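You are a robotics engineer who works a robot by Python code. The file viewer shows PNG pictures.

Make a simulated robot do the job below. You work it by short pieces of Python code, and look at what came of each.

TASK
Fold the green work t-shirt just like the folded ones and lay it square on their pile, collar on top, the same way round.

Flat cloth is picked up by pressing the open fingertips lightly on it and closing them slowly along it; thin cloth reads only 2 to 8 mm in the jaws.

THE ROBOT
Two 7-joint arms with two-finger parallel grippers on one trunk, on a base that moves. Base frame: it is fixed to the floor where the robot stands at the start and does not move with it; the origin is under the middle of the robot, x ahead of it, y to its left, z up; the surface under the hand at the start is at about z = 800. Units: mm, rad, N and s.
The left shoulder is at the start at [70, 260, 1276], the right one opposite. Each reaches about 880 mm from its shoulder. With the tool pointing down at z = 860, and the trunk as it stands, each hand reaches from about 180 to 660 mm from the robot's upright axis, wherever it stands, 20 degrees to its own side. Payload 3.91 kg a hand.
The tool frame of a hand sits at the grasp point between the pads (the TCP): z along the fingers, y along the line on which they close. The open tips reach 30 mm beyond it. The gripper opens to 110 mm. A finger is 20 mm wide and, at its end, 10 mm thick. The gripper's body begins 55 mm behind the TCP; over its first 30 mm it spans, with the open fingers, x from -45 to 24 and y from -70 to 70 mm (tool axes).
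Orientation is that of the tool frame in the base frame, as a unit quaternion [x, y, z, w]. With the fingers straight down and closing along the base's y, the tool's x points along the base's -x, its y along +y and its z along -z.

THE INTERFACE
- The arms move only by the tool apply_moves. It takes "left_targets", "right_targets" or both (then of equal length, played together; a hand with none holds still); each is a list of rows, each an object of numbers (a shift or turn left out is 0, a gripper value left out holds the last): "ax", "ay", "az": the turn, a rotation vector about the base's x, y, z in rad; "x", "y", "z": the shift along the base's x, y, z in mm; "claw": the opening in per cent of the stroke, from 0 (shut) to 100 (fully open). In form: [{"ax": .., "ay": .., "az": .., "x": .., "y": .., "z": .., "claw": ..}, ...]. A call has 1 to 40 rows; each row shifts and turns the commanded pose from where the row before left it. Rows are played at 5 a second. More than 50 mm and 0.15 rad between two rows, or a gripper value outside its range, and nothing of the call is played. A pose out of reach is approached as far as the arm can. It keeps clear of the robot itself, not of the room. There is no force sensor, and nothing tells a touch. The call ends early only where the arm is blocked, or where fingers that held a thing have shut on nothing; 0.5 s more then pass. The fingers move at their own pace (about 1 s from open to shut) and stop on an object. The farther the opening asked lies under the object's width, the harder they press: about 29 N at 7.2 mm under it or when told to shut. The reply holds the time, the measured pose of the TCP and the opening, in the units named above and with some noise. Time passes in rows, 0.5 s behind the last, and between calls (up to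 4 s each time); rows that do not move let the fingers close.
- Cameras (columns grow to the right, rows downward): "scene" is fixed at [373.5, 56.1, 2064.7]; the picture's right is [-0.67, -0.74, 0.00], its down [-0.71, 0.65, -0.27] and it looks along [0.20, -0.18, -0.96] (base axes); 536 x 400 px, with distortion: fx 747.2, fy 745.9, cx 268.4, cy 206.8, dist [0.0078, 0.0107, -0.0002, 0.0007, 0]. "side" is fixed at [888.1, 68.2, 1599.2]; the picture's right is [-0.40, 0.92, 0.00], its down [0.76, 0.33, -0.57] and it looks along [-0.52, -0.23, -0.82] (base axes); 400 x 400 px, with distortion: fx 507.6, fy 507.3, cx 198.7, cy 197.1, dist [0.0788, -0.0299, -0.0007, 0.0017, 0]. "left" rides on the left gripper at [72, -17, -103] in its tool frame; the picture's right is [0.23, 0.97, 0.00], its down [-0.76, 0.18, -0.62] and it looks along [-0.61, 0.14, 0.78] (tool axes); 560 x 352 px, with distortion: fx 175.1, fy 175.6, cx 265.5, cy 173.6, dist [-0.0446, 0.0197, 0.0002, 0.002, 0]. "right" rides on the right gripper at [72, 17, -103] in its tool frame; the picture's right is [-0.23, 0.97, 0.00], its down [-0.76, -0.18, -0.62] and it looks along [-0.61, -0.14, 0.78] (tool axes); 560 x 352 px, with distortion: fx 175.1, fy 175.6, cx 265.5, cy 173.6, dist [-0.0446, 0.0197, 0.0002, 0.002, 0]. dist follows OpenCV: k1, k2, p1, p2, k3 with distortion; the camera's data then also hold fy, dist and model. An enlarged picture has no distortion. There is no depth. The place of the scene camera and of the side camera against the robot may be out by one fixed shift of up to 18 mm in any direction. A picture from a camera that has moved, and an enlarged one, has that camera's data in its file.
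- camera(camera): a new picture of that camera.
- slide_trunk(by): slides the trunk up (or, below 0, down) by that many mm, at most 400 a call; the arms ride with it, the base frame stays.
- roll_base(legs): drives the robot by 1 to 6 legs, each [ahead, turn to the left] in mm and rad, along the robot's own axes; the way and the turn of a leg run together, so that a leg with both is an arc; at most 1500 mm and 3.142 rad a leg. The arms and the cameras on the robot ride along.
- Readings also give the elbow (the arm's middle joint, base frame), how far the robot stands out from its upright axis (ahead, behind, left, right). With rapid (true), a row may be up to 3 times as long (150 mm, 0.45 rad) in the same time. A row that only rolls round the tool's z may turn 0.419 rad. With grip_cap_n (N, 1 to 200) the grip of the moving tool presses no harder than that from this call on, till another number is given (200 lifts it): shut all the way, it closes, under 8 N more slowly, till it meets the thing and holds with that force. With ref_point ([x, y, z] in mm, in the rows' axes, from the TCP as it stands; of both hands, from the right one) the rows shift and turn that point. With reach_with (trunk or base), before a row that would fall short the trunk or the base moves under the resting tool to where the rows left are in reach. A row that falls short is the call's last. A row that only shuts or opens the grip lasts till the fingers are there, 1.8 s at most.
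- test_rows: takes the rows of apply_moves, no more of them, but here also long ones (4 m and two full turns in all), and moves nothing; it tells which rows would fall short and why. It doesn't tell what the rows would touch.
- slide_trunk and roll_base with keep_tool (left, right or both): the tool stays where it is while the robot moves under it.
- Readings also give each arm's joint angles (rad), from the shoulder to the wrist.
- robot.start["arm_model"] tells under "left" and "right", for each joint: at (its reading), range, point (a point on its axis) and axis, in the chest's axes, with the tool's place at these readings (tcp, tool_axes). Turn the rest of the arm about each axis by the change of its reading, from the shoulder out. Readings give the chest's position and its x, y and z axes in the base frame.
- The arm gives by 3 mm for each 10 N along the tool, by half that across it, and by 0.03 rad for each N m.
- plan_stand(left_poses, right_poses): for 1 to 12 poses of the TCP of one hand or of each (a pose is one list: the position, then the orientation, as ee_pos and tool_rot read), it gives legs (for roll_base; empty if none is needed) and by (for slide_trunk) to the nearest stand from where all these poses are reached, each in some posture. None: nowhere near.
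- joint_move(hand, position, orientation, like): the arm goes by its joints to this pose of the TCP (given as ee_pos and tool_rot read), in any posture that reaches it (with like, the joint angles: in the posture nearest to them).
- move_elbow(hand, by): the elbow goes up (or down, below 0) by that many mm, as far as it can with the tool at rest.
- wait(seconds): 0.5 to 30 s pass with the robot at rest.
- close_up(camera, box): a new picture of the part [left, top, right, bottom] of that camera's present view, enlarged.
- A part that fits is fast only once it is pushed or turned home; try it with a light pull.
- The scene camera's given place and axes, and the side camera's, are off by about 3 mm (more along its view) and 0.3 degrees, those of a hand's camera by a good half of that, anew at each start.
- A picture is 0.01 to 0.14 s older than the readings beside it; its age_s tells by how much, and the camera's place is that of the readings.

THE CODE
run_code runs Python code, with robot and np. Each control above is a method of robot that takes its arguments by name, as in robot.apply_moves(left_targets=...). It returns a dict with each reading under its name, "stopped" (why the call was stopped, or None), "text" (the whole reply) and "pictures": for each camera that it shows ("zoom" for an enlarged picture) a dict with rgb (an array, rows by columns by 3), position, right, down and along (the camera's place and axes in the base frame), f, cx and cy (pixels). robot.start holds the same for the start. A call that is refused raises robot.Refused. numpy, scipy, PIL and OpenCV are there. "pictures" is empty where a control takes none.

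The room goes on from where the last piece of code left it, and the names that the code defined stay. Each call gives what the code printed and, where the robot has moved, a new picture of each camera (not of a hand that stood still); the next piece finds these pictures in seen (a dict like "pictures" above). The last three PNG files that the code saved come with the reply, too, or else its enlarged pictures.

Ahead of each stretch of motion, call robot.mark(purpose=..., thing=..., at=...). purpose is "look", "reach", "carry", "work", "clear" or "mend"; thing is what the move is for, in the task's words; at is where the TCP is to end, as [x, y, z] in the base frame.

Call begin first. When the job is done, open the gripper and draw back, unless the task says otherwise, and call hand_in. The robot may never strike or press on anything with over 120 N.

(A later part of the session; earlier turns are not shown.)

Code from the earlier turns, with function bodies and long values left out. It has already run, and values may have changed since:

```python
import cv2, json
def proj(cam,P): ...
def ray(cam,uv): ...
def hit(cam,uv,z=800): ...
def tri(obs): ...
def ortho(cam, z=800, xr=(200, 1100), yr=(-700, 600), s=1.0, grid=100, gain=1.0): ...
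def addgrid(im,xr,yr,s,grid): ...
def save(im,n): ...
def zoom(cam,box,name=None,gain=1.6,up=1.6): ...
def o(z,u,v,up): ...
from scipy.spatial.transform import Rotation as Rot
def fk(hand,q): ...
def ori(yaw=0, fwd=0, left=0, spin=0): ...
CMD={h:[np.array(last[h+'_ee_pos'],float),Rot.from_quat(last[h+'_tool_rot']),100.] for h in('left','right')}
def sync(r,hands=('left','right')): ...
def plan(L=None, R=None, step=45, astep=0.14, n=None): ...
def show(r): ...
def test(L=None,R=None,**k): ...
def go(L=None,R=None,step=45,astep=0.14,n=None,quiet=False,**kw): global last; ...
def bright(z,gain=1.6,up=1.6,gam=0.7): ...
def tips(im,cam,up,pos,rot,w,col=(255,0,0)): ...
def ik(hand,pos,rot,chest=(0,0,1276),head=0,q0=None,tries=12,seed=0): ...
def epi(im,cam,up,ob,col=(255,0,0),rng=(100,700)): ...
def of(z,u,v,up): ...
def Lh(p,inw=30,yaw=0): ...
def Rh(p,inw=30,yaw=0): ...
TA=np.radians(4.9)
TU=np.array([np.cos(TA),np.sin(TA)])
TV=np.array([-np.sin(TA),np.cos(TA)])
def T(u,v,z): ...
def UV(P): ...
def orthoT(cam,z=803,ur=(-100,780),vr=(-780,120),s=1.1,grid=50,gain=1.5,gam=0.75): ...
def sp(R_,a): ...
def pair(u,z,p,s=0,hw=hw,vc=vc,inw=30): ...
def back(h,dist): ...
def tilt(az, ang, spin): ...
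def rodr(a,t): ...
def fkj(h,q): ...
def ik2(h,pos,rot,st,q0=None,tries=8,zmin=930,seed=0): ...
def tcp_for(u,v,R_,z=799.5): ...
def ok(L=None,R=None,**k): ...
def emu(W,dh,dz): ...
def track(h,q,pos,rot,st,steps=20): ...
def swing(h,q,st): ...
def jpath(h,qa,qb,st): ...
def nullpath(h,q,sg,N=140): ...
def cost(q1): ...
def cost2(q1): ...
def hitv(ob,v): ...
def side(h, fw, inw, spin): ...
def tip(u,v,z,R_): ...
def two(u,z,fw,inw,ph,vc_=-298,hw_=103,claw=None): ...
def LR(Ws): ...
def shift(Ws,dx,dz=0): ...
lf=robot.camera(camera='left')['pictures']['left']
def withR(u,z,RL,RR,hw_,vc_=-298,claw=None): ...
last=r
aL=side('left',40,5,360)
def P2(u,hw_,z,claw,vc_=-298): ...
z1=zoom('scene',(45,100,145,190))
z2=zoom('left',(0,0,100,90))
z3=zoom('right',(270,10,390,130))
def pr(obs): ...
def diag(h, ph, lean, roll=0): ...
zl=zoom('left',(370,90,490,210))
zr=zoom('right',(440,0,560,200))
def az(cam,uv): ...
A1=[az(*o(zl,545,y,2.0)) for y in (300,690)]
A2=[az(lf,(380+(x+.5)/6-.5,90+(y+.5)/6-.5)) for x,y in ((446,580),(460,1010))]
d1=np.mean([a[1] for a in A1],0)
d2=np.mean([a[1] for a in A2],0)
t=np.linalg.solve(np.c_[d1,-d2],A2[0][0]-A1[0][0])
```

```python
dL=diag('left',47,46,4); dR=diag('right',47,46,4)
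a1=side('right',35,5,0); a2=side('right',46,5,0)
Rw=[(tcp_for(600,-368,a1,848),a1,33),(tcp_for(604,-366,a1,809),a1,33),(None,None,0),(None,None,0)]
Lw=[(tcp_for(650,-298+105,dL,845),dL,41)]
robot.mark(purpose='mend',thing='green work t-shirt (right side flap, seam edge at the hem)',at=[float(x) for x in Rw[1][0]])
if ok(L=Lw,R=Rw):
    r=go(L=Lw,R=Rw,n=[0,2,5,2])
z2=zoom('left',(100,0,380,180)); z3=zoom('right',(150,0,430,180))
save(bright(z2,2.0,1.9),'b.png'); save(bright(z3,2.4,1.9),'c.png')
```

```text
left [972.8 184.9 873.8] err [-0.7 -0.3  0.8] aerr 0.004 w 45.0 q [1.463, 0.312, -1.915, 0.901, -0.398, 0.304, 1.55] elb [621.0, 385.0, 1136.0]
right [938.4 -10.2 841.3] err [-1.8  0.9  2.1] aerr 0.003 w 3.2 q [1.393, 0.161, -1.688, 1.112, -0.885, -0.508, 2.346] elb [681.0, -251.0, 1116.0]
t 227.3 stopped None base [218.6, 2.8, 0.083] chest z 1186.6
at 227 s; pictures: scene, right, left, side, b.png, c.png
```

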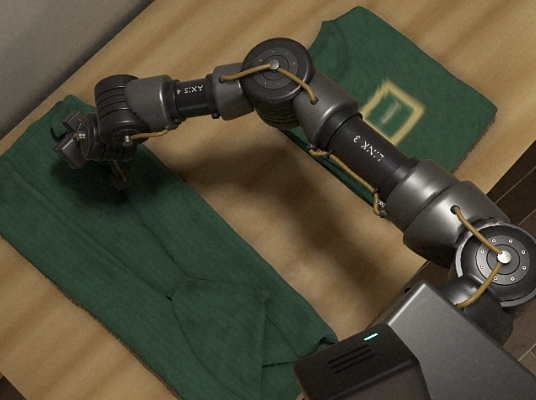

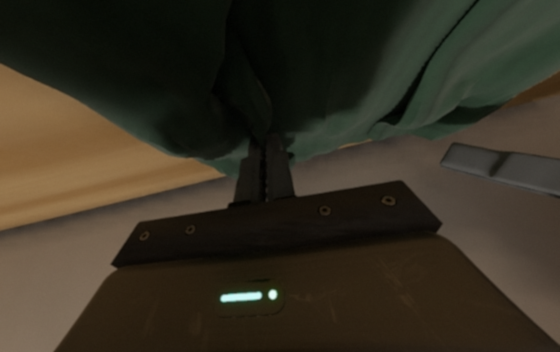

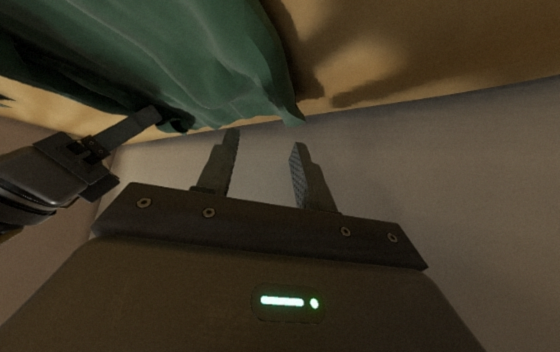

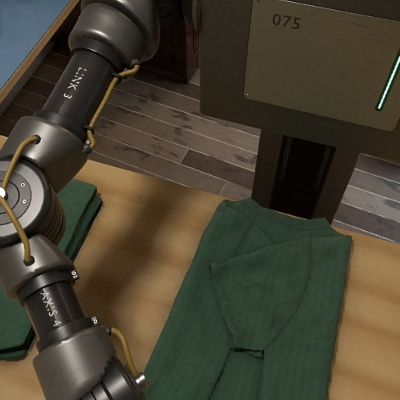

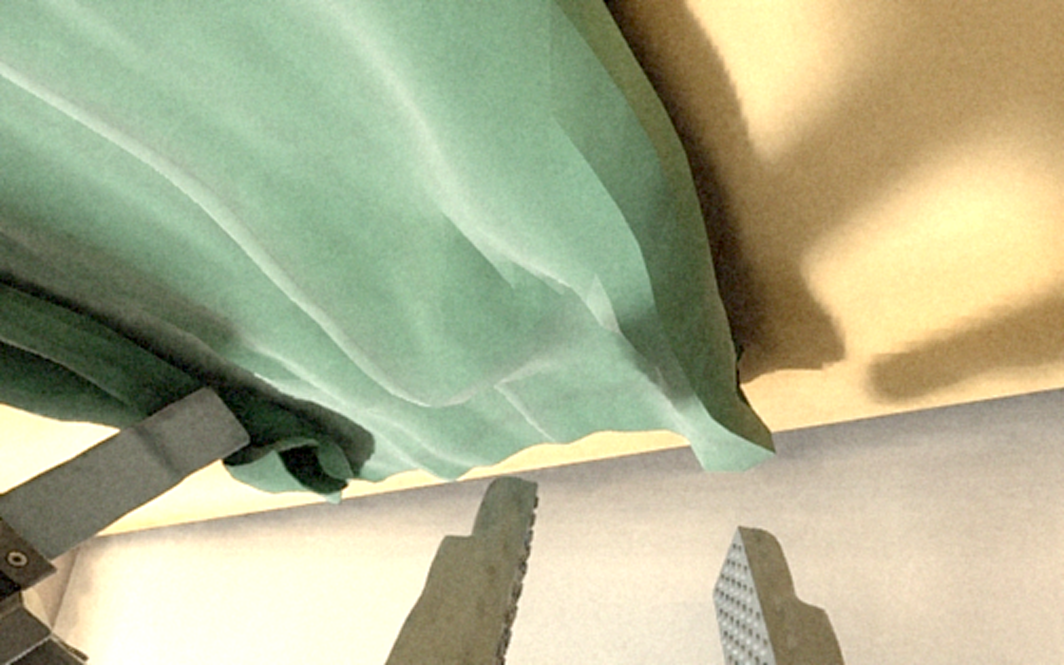

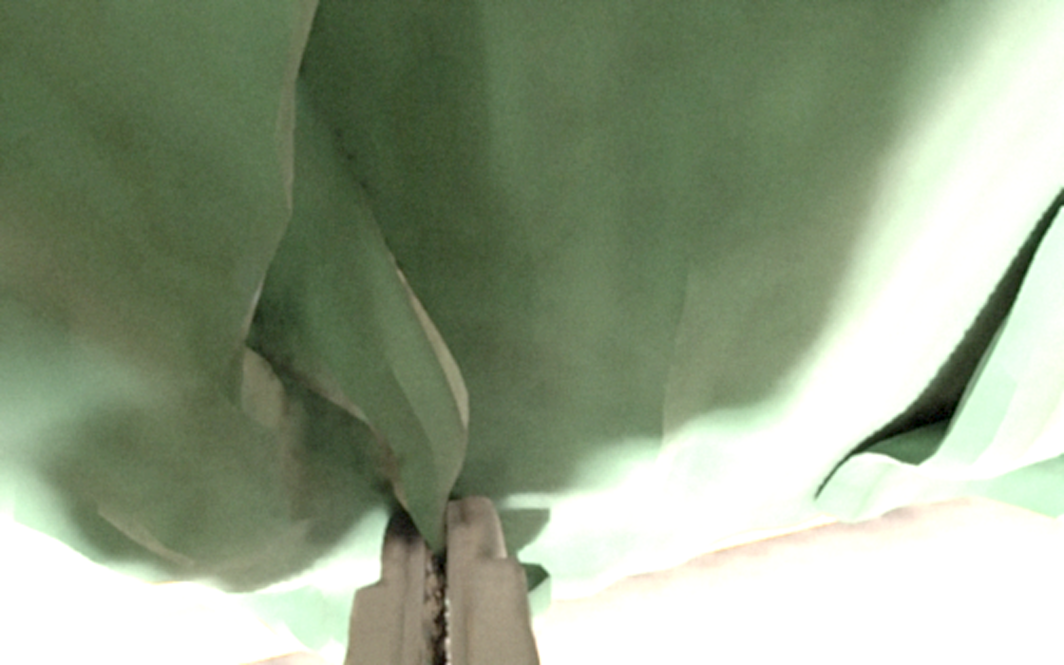

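```python
Rw=[(tcp_for(606,-356,a2,828),a2,0),(tcp_for(611,-333,a2,822),a2,0)]
robot.mark(purpose='mend',thing='green work t-shirt (draw the right side flap in)',at=[float(x) for x in Rw[-1][0]])
if ok(R=Rw):
    r=go(R=Rw,n=[2,3])
z1=zoom('scene',(10,80,200,260)); save(orthoT(z1,z=808,ur=(400,720),vr=(-500,-180),s=2.6),'a.png')
z2=zoom('left',(100,40,260,160)); z3=zoom('right',(150,0,430,180))
save(bright(z2,2.0,1.9),'b.png'); save(bright(z3,2.4,1.9),'c.png')
```

```text
left [972.9 184.9 873.8] err [-0.6 -0.3  0.8] aerr 0.004 w 45.0 q [1.463, 0.312, -1.915, 0.902, -0.398, 0.304, 1.55] elb [621.0, 385.0, 1136.0]
right [938.1  22.8 850.9] err [-1.9  0.8  0.9] aerr 0.002 w 3.2 q [1.382, 0.138, -1.756, 1.208, -0.719, -0.716, 2.356] elb [679.0, -243.0, 1109.0]
t 228.8 stopped None base [218.6, 2.8, 0.083] chest z 1185.9
at 229 s; pictures: scene, right, side, a.png, b.png, c.png
```

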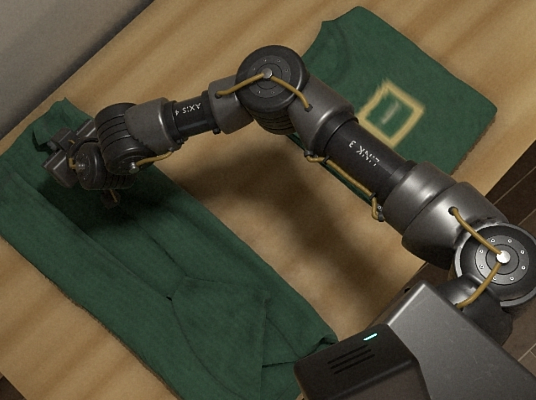

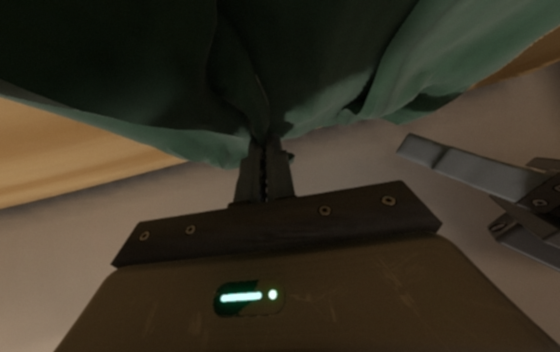

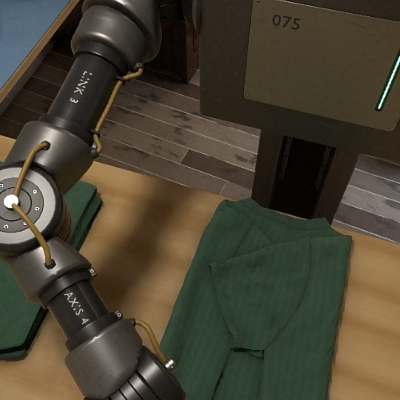

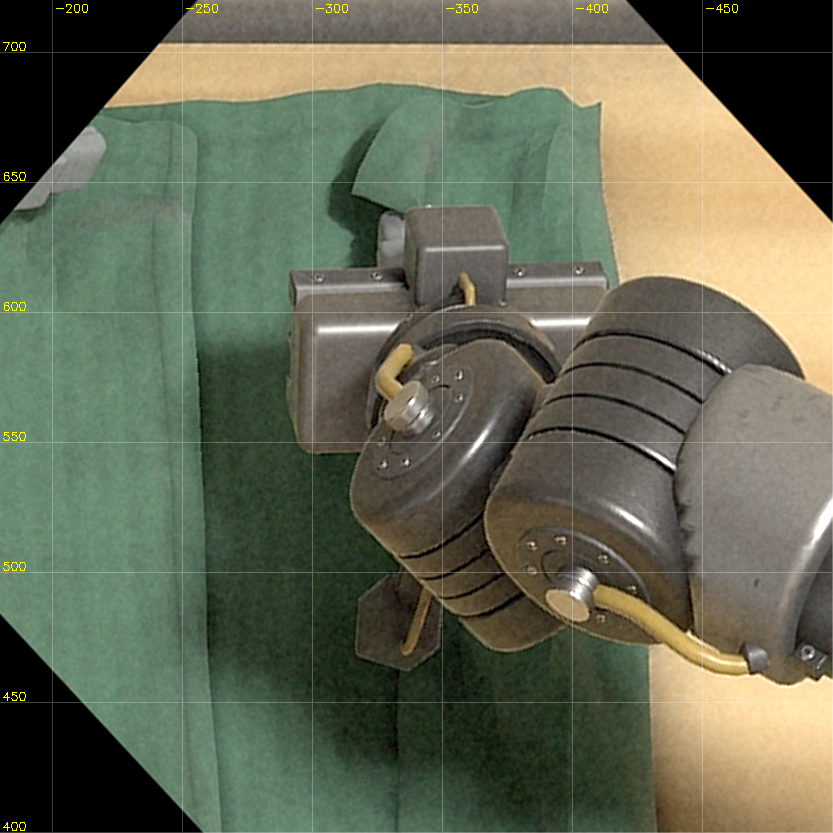

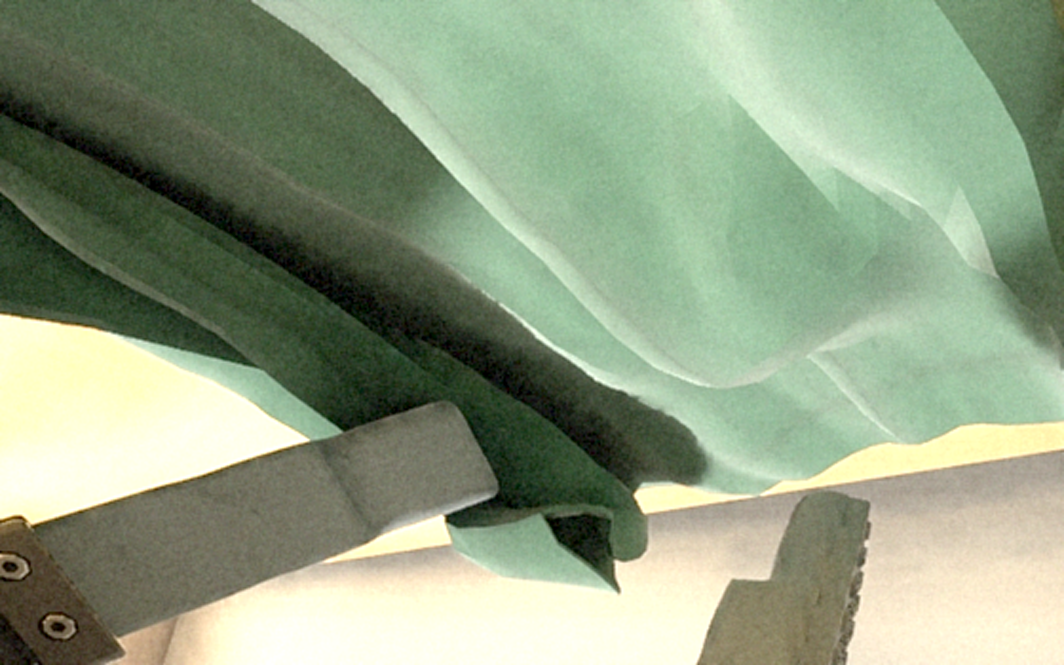

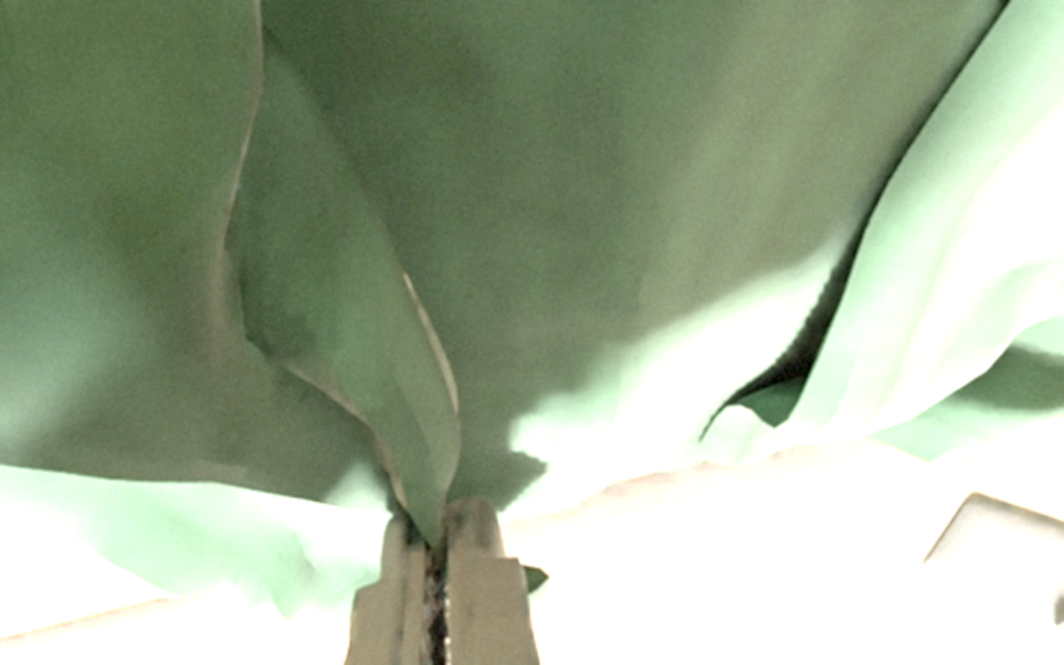

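```python
a3=side('right',42,5,0)
Rw=[(tcp_for(612,-349,a3,808),a3,0),(tcp_for(612,-344,a3,808),a3,24),(tcp_for(614,-330,a3,811),a3,30),(tcp_for(620,-350,a3,850),a3,36),(tcp_for(650,-298-105,dR,848),dR,41)]
if ok(R=Rw):
    r=go(R=Rw,n=[3,3,2,2,0])
z1=zoom('scene',(0,70,200,270)); save(orthoT(z1,z=808,ur=(400,720),vr=(-500,-180),s=2.6),'a.png')
z2=zoom('left',(100,0,380,180)); z3=zoom('right',(150,0,430,180))
save(bright(z2,2.0,1.9),'b.png'); save(bright(z3,2.2,1.9),'c.png')
```

```text
left [972.7 184.8 873.9] err [-0.8 -0.4  0.9] aerr 0.004 w 45.0 q [1.464, 0.314, -1.915, 0.902, -0.398, 0.302, 1.55] elb [621.0, 385.0, 1136.0]
right [993.  -56.7 877.1] err [-1.4  1.5  1.1] aerr 0.003 w 45.6 q [1.457, 0.323, -1.873, 0.902, -0.435, 0.298, 1.511] elb [679.0, -314.0, 1134.0]
t 232.7 stopped None base [218.6, 2.8, 0.083] chest z 1185.4
at 233 s; pictures: scene, right, side, a.png, b.png, c.png
```

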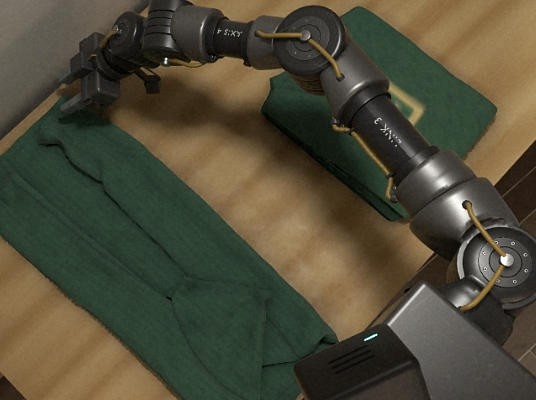

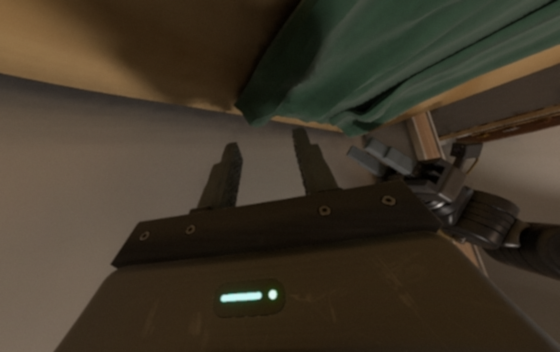

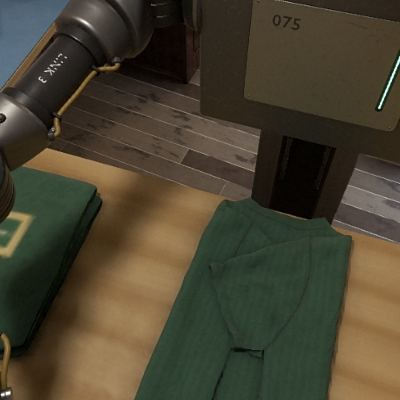

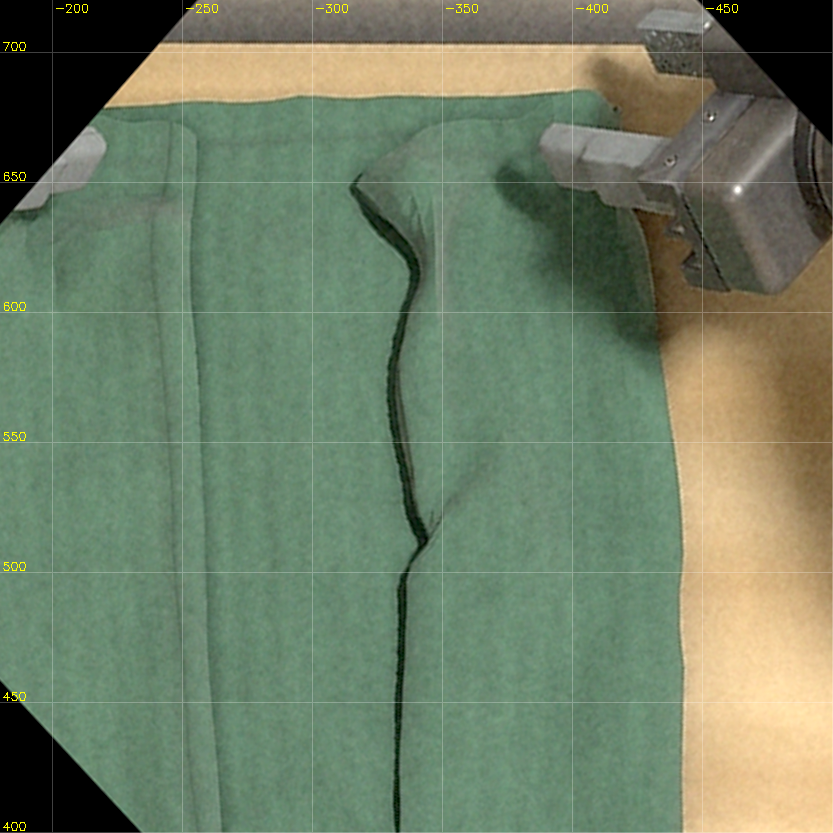

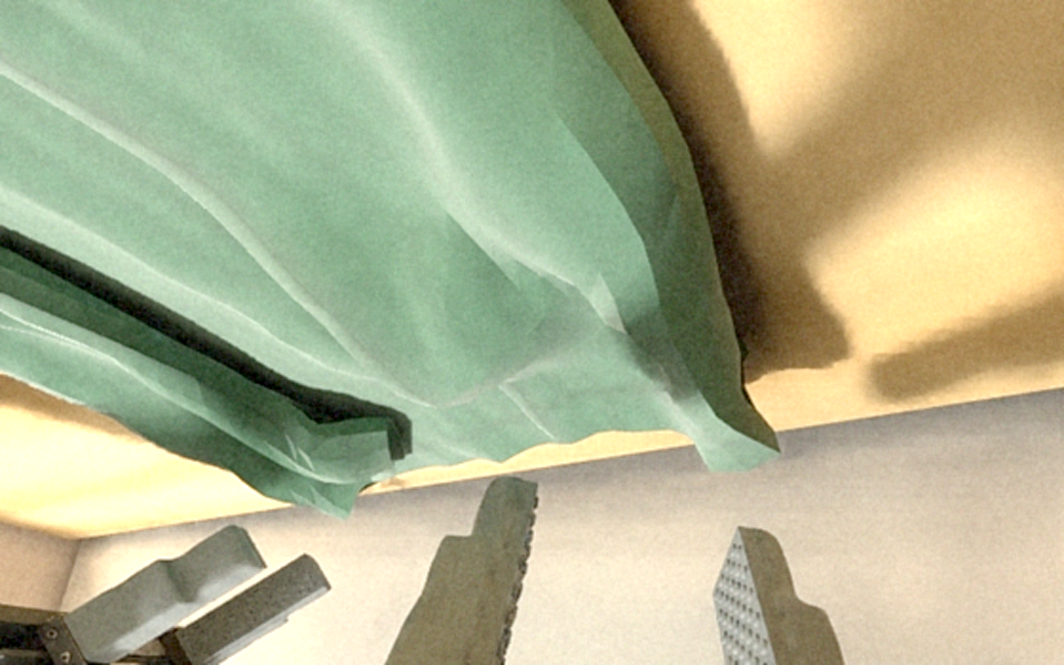

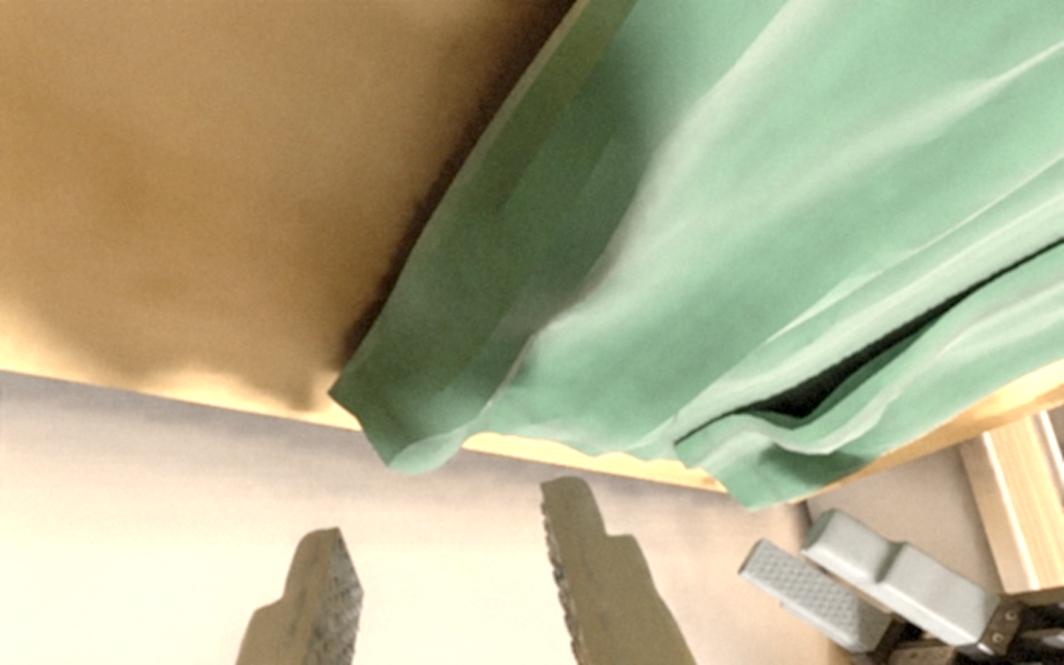

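```python
zl=zoom('left',(170,0,370,150)); zr=zoom('right',(170,0,370,150))
A=orthoT(zl,z=804,ur=(560,720),vr=(-310,-120),s=3.6,grid=20,gain=1.9); B=orthoT(zr,z=804,ur=(560,720),vr=(-476,-286),s=3.6,grid=20,gain=2.0)
save(np.hstack([A,B]),'a.png')
```

```text
at 233 s; pictures: a.png
```

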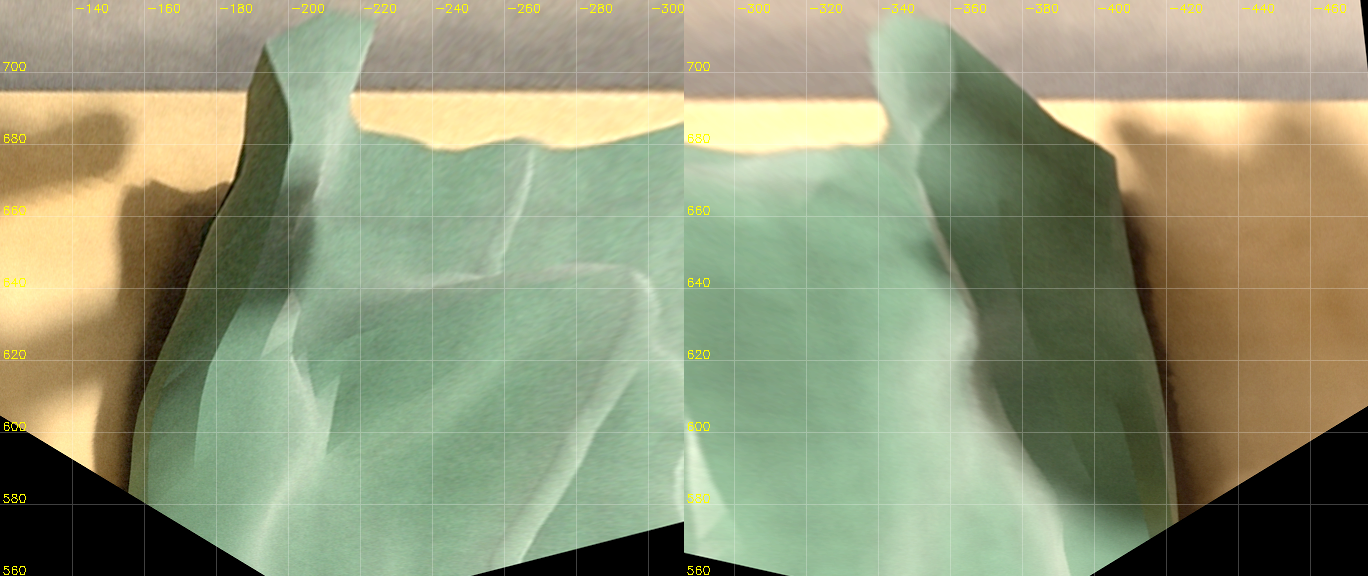

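```python
def fingers(P,a,w):
    out=[]
    for s in(-1,1):
        c=np.array([P+a.apply([x,s*(w/2+b),30]) for x in(-10,10) for b in(0,10)]); i=c[:,2].argmin()
        f=P+a.apply([10*np.sign(-a.apply([1,0,0])[2]),s*w/2,30])
        out.append((UV(f).tolist(),round(c[i,2],1)))
    return out
def pinch(h,a,far_uv,w,zfar):
    # TCP such that the lowest inner-face corner of the far/outer finger stands at far_uv, zfar
    s=1 if h=='left' else -1
    off=a.apply([10*np.sign(-a.apply([1,0,0])[2]),s*w/2,30])
    return T(far_uv[0],far_uv[1],zfar)-off
dL=diag('left',44,46,8); dR=diag('right',44,46,8)
def hemgrip(h,a,u0,x0):
    sg=1 if h=='left' else -1; c=np.array([np.sin(np.radians(44)),sg*np.cos(np.radians(44))]); f0=np.array([u0,-298+sg*x0])
    P0=pinch(h,a,f0,46,799.8); P1=pinch(h,a,f0-c*35,4,799.8)
    print(h,fingers(P0,a,46),fingers(P1,a,4),np.round(ik2(h,P0,a,(218.6,2.8,4.8,1186),q0=last[h+'_joint angles'],tries=2)[1],2))
    return [(P0+[0,0,28],a,42),(P0,a,42),(P1,a,3),(None,None,0)]
GL=hemgrip('left',dL,681,97); GR=hemgrip('right',dR,683,94)
print(ok(L=GL,R=GR))
```

```text
left [([646.0, -230.6], np.float64(804.2)), ([681.0, -201.0], np.float64(798.8))] [([653.6, -228.7], np.float64(800.2)), ([656.7, -226.2], np.float64(798.8))] [ 1.33  0.09 -1.85  0.44 -0.44  0.51  1.43]
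right [([683.0, -392.0], np.float64(798.8)), ([648.0, -362.4], np.float64(804.2))] [([658.7, -366.8], np.float64(798.8)), ([655.6, -364.3], np.float64(800.2))] [ 1.33  0.08 -1.91  0.41 -0.39  0.55  1.48]
True
at 233 s; pictures: scene, side
```

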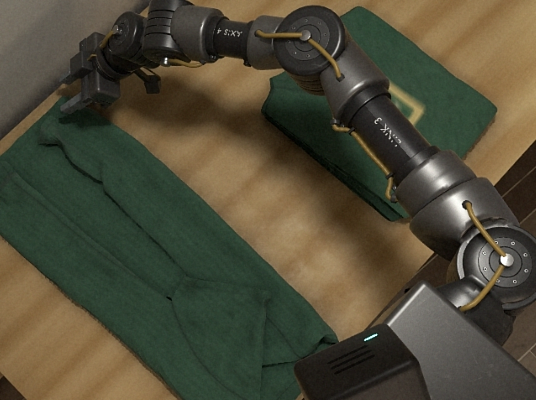

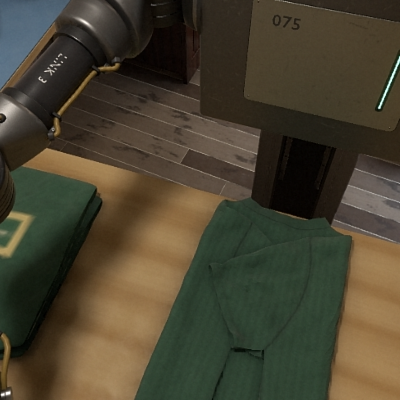

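```python
robot.mark(purpose='reach',thing='green work t-shirt (hem, through flap and body)',at=[float(x) for x in GL[2][0]])
r=go(L=GL[:2],R=GR[:2],n=[2,3])
z2=zoom('left',(170,40,370,180)); z3=zoom('right',(170,40,370,180))
save(bright(z2,2.0,1.9),'b.png'); save(bright(z3,2.2,1.9),'c.png')
```

```text
left [994.1 159.5 831.1] err [-0.9 -0.5  1.2] aerr 0.007 w 45.0 q [1.347, 0.106, -1.939, 0.483, -0.354, 0.513, 1.525] elb [629.0, 308.0, 1091.0]
right [1011.7  -25.5  831.1] err [-1.3  1.1  1.2] aerr 0.004 w 45.6 q [1.339, 0.073, -1.929, 0.401, -0.38, 0.56, 1.494] elb [673.0, -221.0, 1087.0]
t 234.3 stopped None base [218.6, 2.8, 0.083] chest z 1185.4
at 234 s; pictures: scene, right, left, side, b.png, c.png
```

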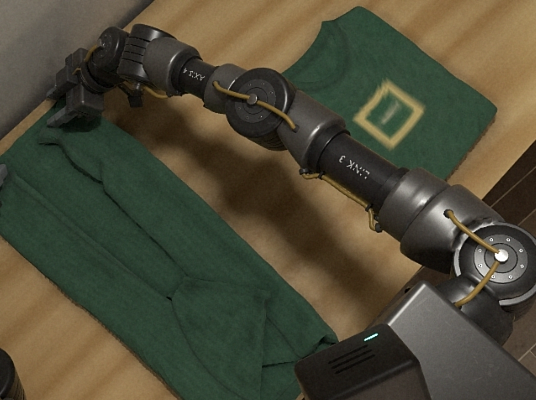

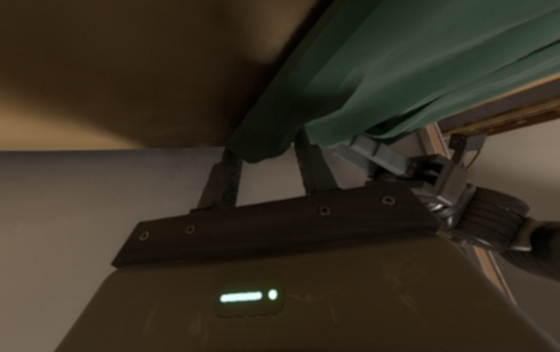

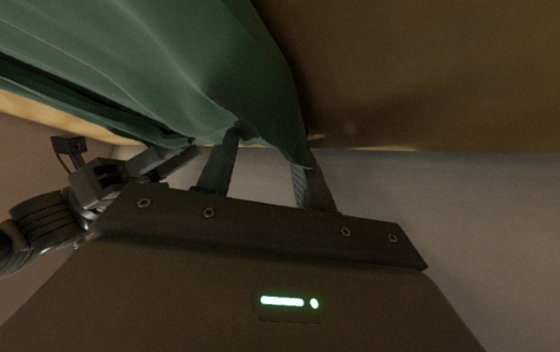

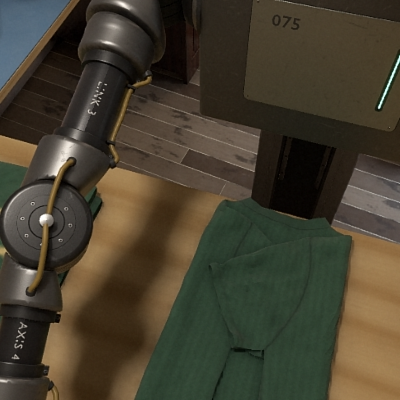

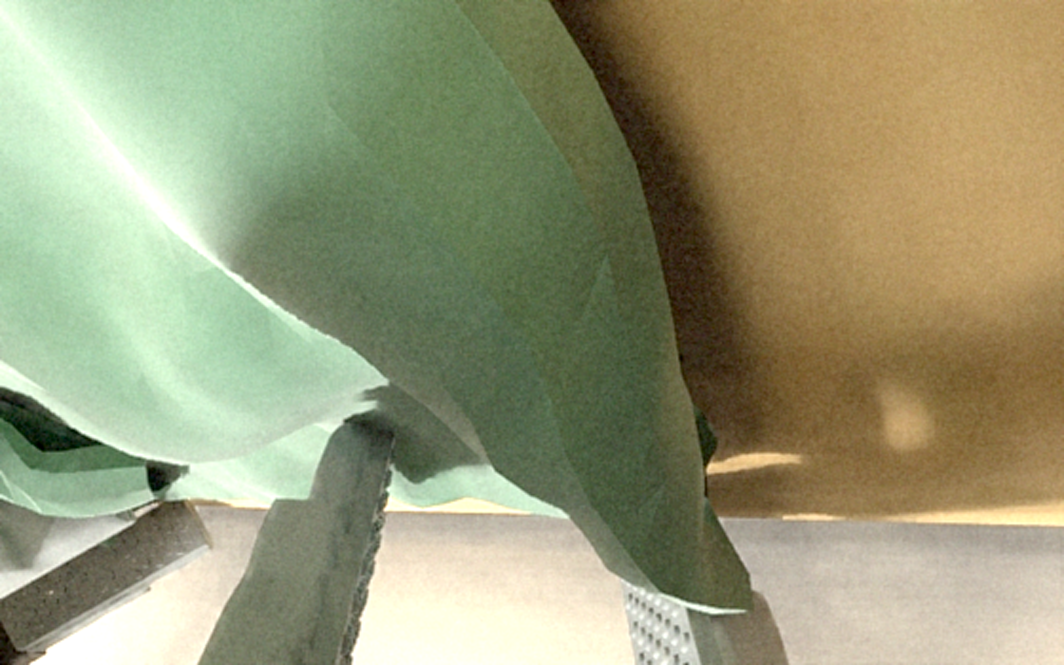

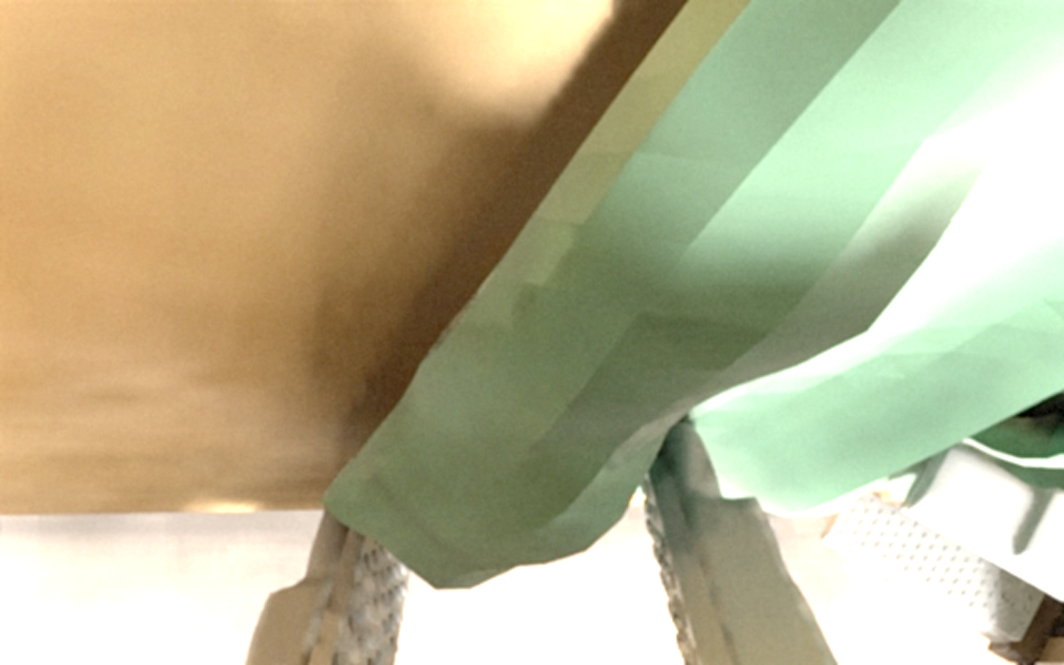

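```python
r=go(L=GL[2:],R=GR[2:],n=[7,2])
z2=zoom('left',(170,40,370,180)); z3=zoom('right',(170,40,370,180))
z1=zoom('scene',(0,70,160,230)); save(orthoT(z1,z=808,ur=(500,720),vr=(-500,-180),s=3),'a.png')
save(bright(z2,2.0,1.9),'b.png'); save(bright(z3,2.2,1.9),'c.png')
```

```text
left [987.  147.9 831.8] err [-0.6  0.2  4. ] aerr 0.008 w 3.4 q [1.354, 0.134, -1.908, 0.583, -0.368, 0.435, 1.525] elb [629.0, 318.0, 1094.0]
right [1002.1  -14.6  831.3] err [-1.6  1.1  3.5] aerr 0.003 w 3.8 q [1.346, 0.112, -1.883, 0.527, -0.403, 0.463, 1.485] elb [675.0, -235.0, 1092.0]
t 236.7 stopped None base [218.6, 2.8, 0.083] chest z 1185.4
at 237 s; pictures: scene, right, left, side, a.png, b.png, c.png
```

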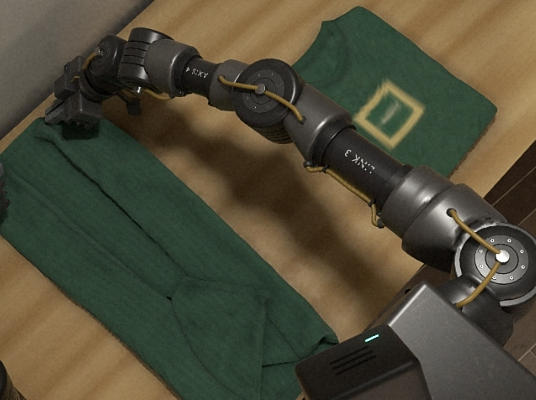

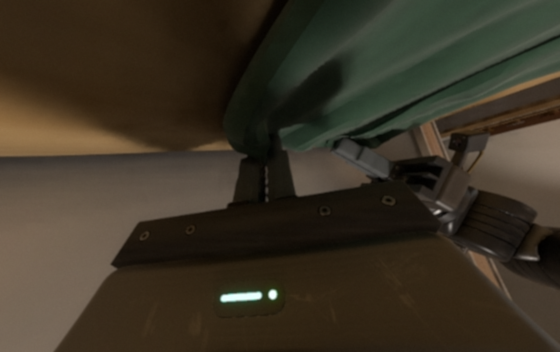

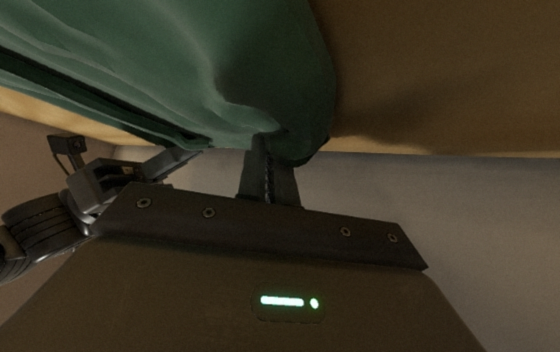

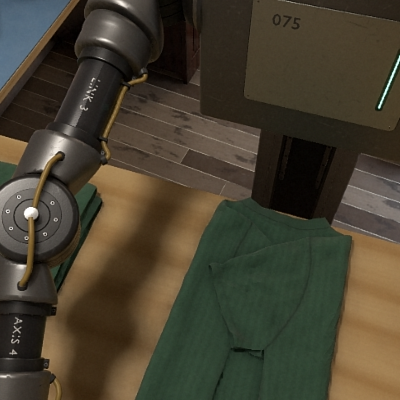

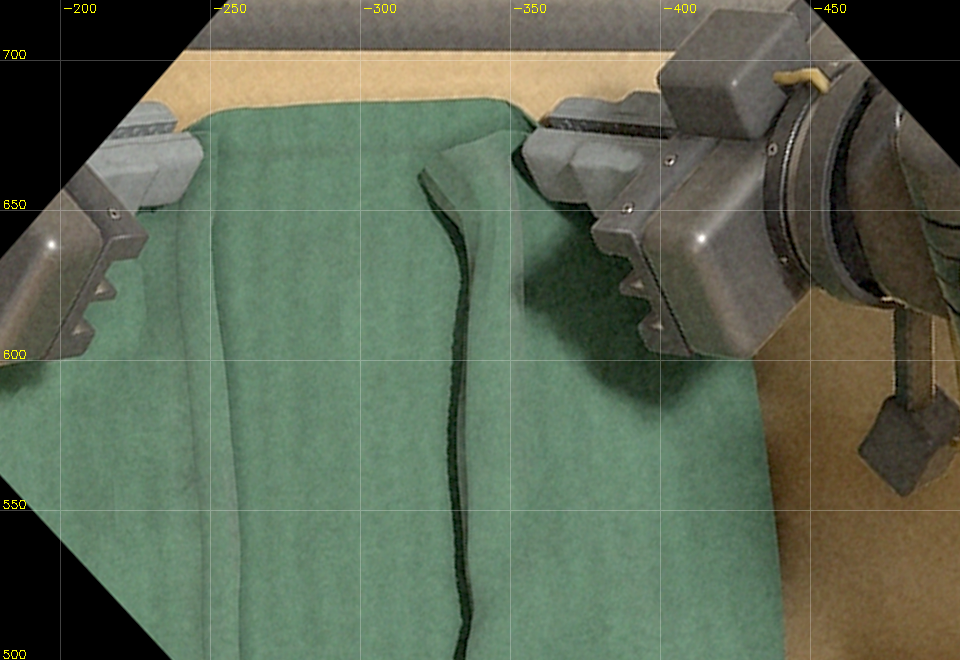

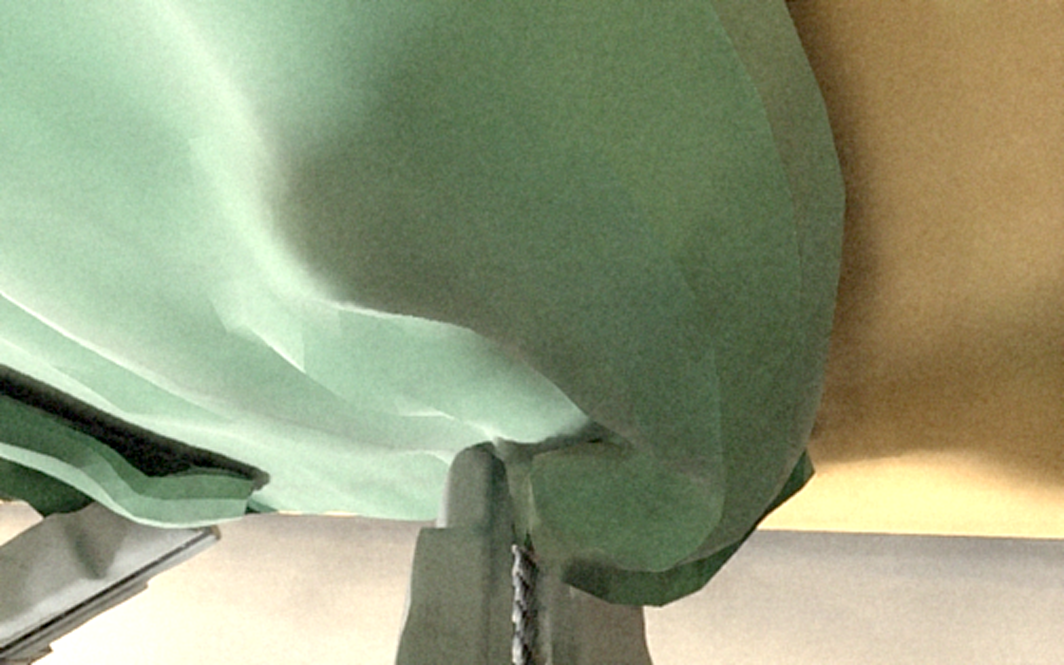

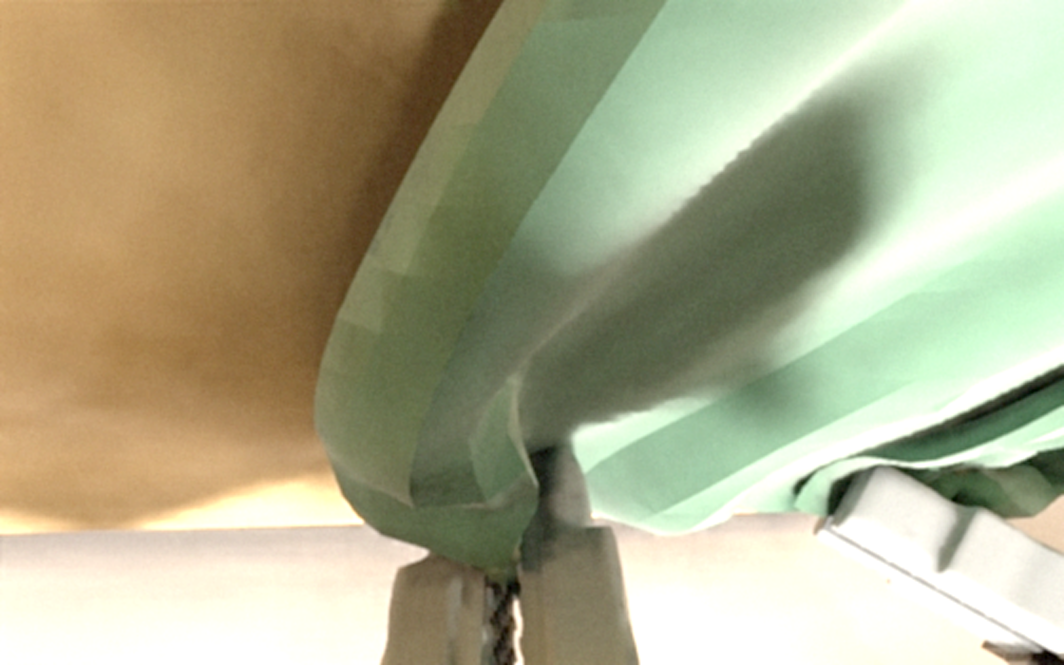

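```python
def D2(u,z,ph,lean,roll=0,hw_=68,vc_=-297,claw=None):
    a=diag('left',ph,lean,roll); b=diag('right',ph,lean,roll)
    return (tip(u,vc_+hw_,z,a),a,claw),(tip(u,vc_-hw_,z,b),b,claw)
for h in ('left','right'): 
    t_=CMD[h][0]+30*CMD[h][1].apply([0,0,1]); print(UV(t_),t_[2])
F1=[D2(654,832,46,47,5,64),D2(635,872,55,49,0,64),D2(588,928,70,52,0,65)]
F2=[D2(522,978,83,55,0,66),D2(455,1002,90,56,0,66)]
F3=[D2(172,940,102,54,0,67),D2(110,882,118,50,0,68)]
print(ok(**LR(F1+F2)), ok(**LR(F1+F2+shift(F3+[D2(72,846,130,46,0,68),D2(52,822,136,44,0,68)],215))))
robot.mark(purpose='work',thing='green work t-shirt (fold the hem up to the shoulders)',at=[float(x) for x in D2(52,822,136,44)[0][0]])
r=go(**LR(F1))
z2=zoom('left',(120,0,400,190)); z3=zoom('right',(140,0,420,190))
z1=zoom('scene',(0,70,200,270)); save(bright(z1,1.7,1.8),'a.png')
save(bright(z2,2.0,1.9),'b.png'); save(bright(z3,2.2,1.9),'c.png')
```

```text
[ 660.2 -232.3] 807.1867535224358
[ 662.2 -360.7] 807.1867535224358
True True
left [919.6 146.  947.1] err [-0.1 -0.5  0.6] aerr 0.005 w 3.2 q [1.585, 0.426, -1.92, 1.185, -0.356, 0.428, 1.403] elb [609.0, 425.0, 1180.0]
right [934.  -25.9 947.3] err [-0.6  1.4  0.8] aerr 0.003 w 3.4 q [1.569, 0.431, -1.881, 1.18, -0.387, 0.428, 1.37] elb [673.0, -354.0, 1175.9]
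t 239.2 stopped None base [218.6, 2.8, 0.083] chest z 1185.7
at 240 s; pictures: scene, right, left, side, a.png, b.png, c.png
```

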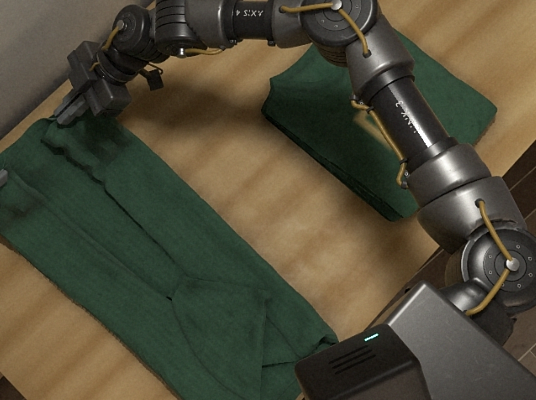

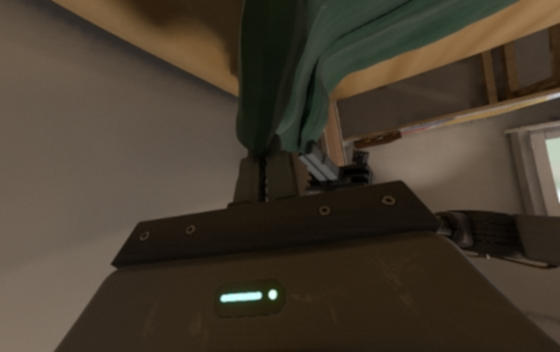

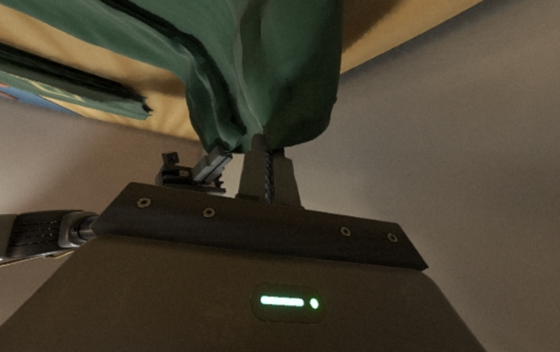

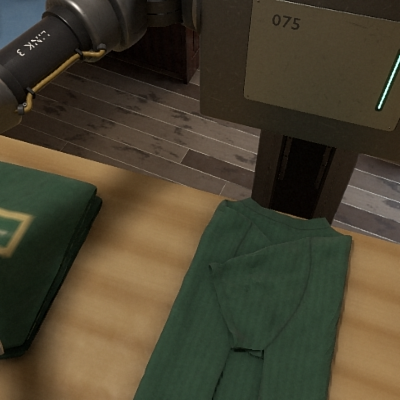

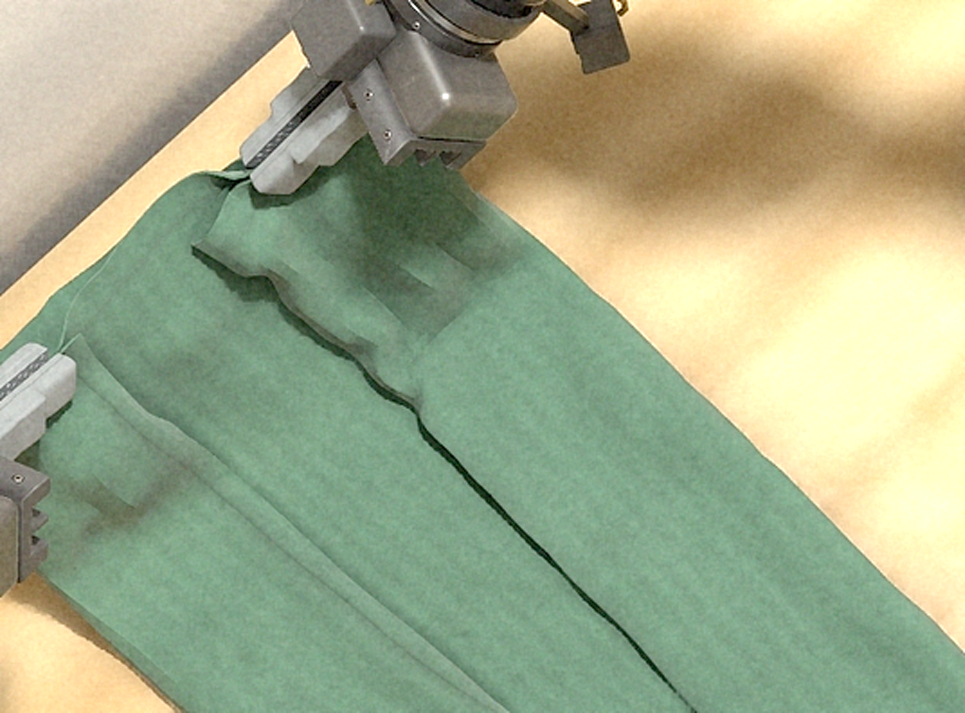

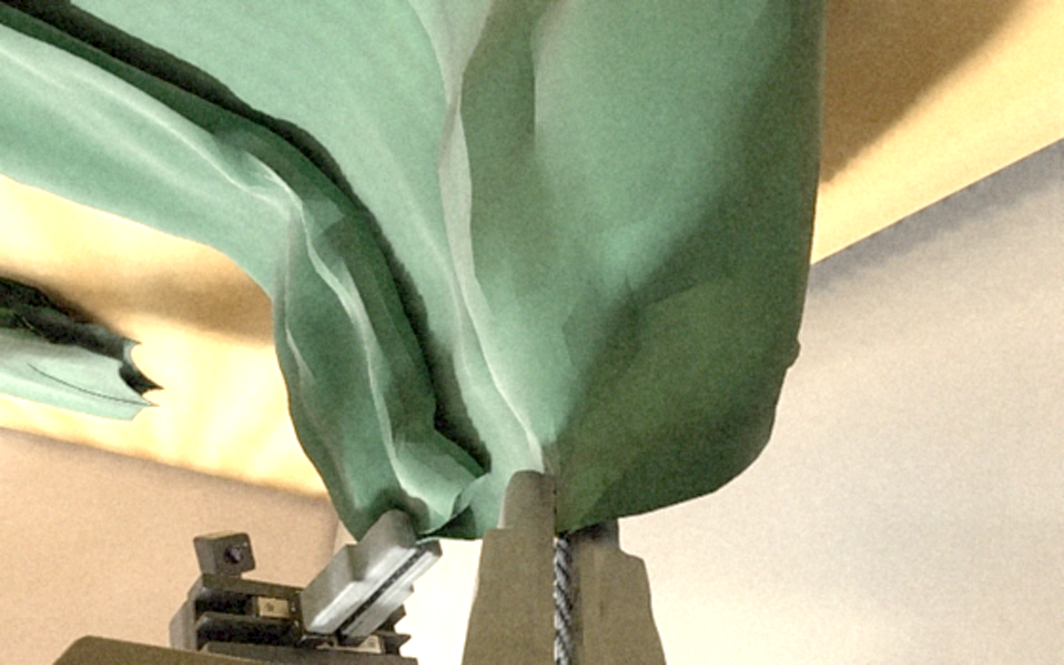

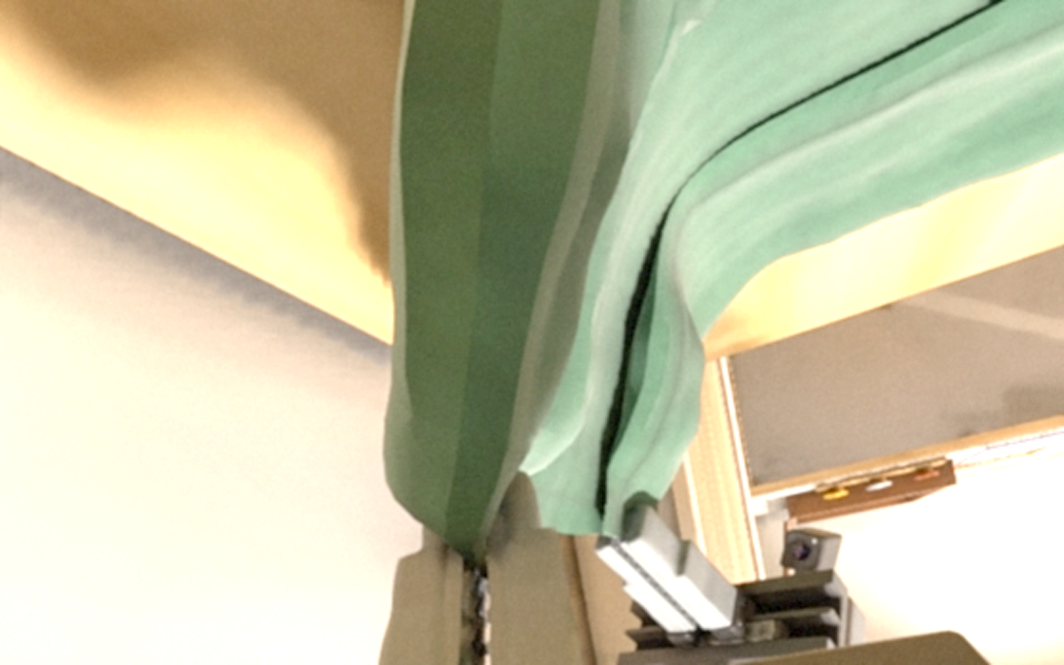

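```python
r=go(**LR(F2),quiet=True)
r=robot.roll_base(legs=[[-210,0]]); last=r; sync(r); show(r)
for h in ('left','right'): print(h, UV(CMD[h][0]+30*CMD[h][1].apply([0,0,1])))
z1=zoom('side',(130,190,400,400)); save(bright(z1,1.8,2.2),'a.png')
sc=robot.camera(camera='scene')['pictures']['scene']
save(orthoT(sc,z=810,ur=(-50,500),vr=(-520,-80),s=1.8),'c.png')
z2=zoom('left',(130,0,400,200)); z3=zoom('right',(150,0,420,200))
save(np.hstack([bright(z2,2.0,1.4),bright(z3,2.0,1.4)]),'b.png')
```

```text
left [ 578.4  121.  1020.3] err [0. 0. 0.] aerr 0.000 w 3.2 q [1.73, 0.634, -1.918, 1.618, -0.367, 0.548, 1.316] elb [351.0, 475.0, 1226.0]
right [ 593.7  -58.2 1020.4] err [0. 0. 0.] aerr 0.000 w 3.6 q [1.702, 0.641, -1.866, 1.609, -0.421, 0.553, 1.29] elb [429.0, -445.0, 1219.0]
t 243.1 stopped None base [2.6, -16.3, 0.088] chest z 1185.8
left [ 237.9 -231. ]
right [ 237.7 -361. ]
at 244 s; pictures: scene, right, left, side, a.png, c.png, b.png
```

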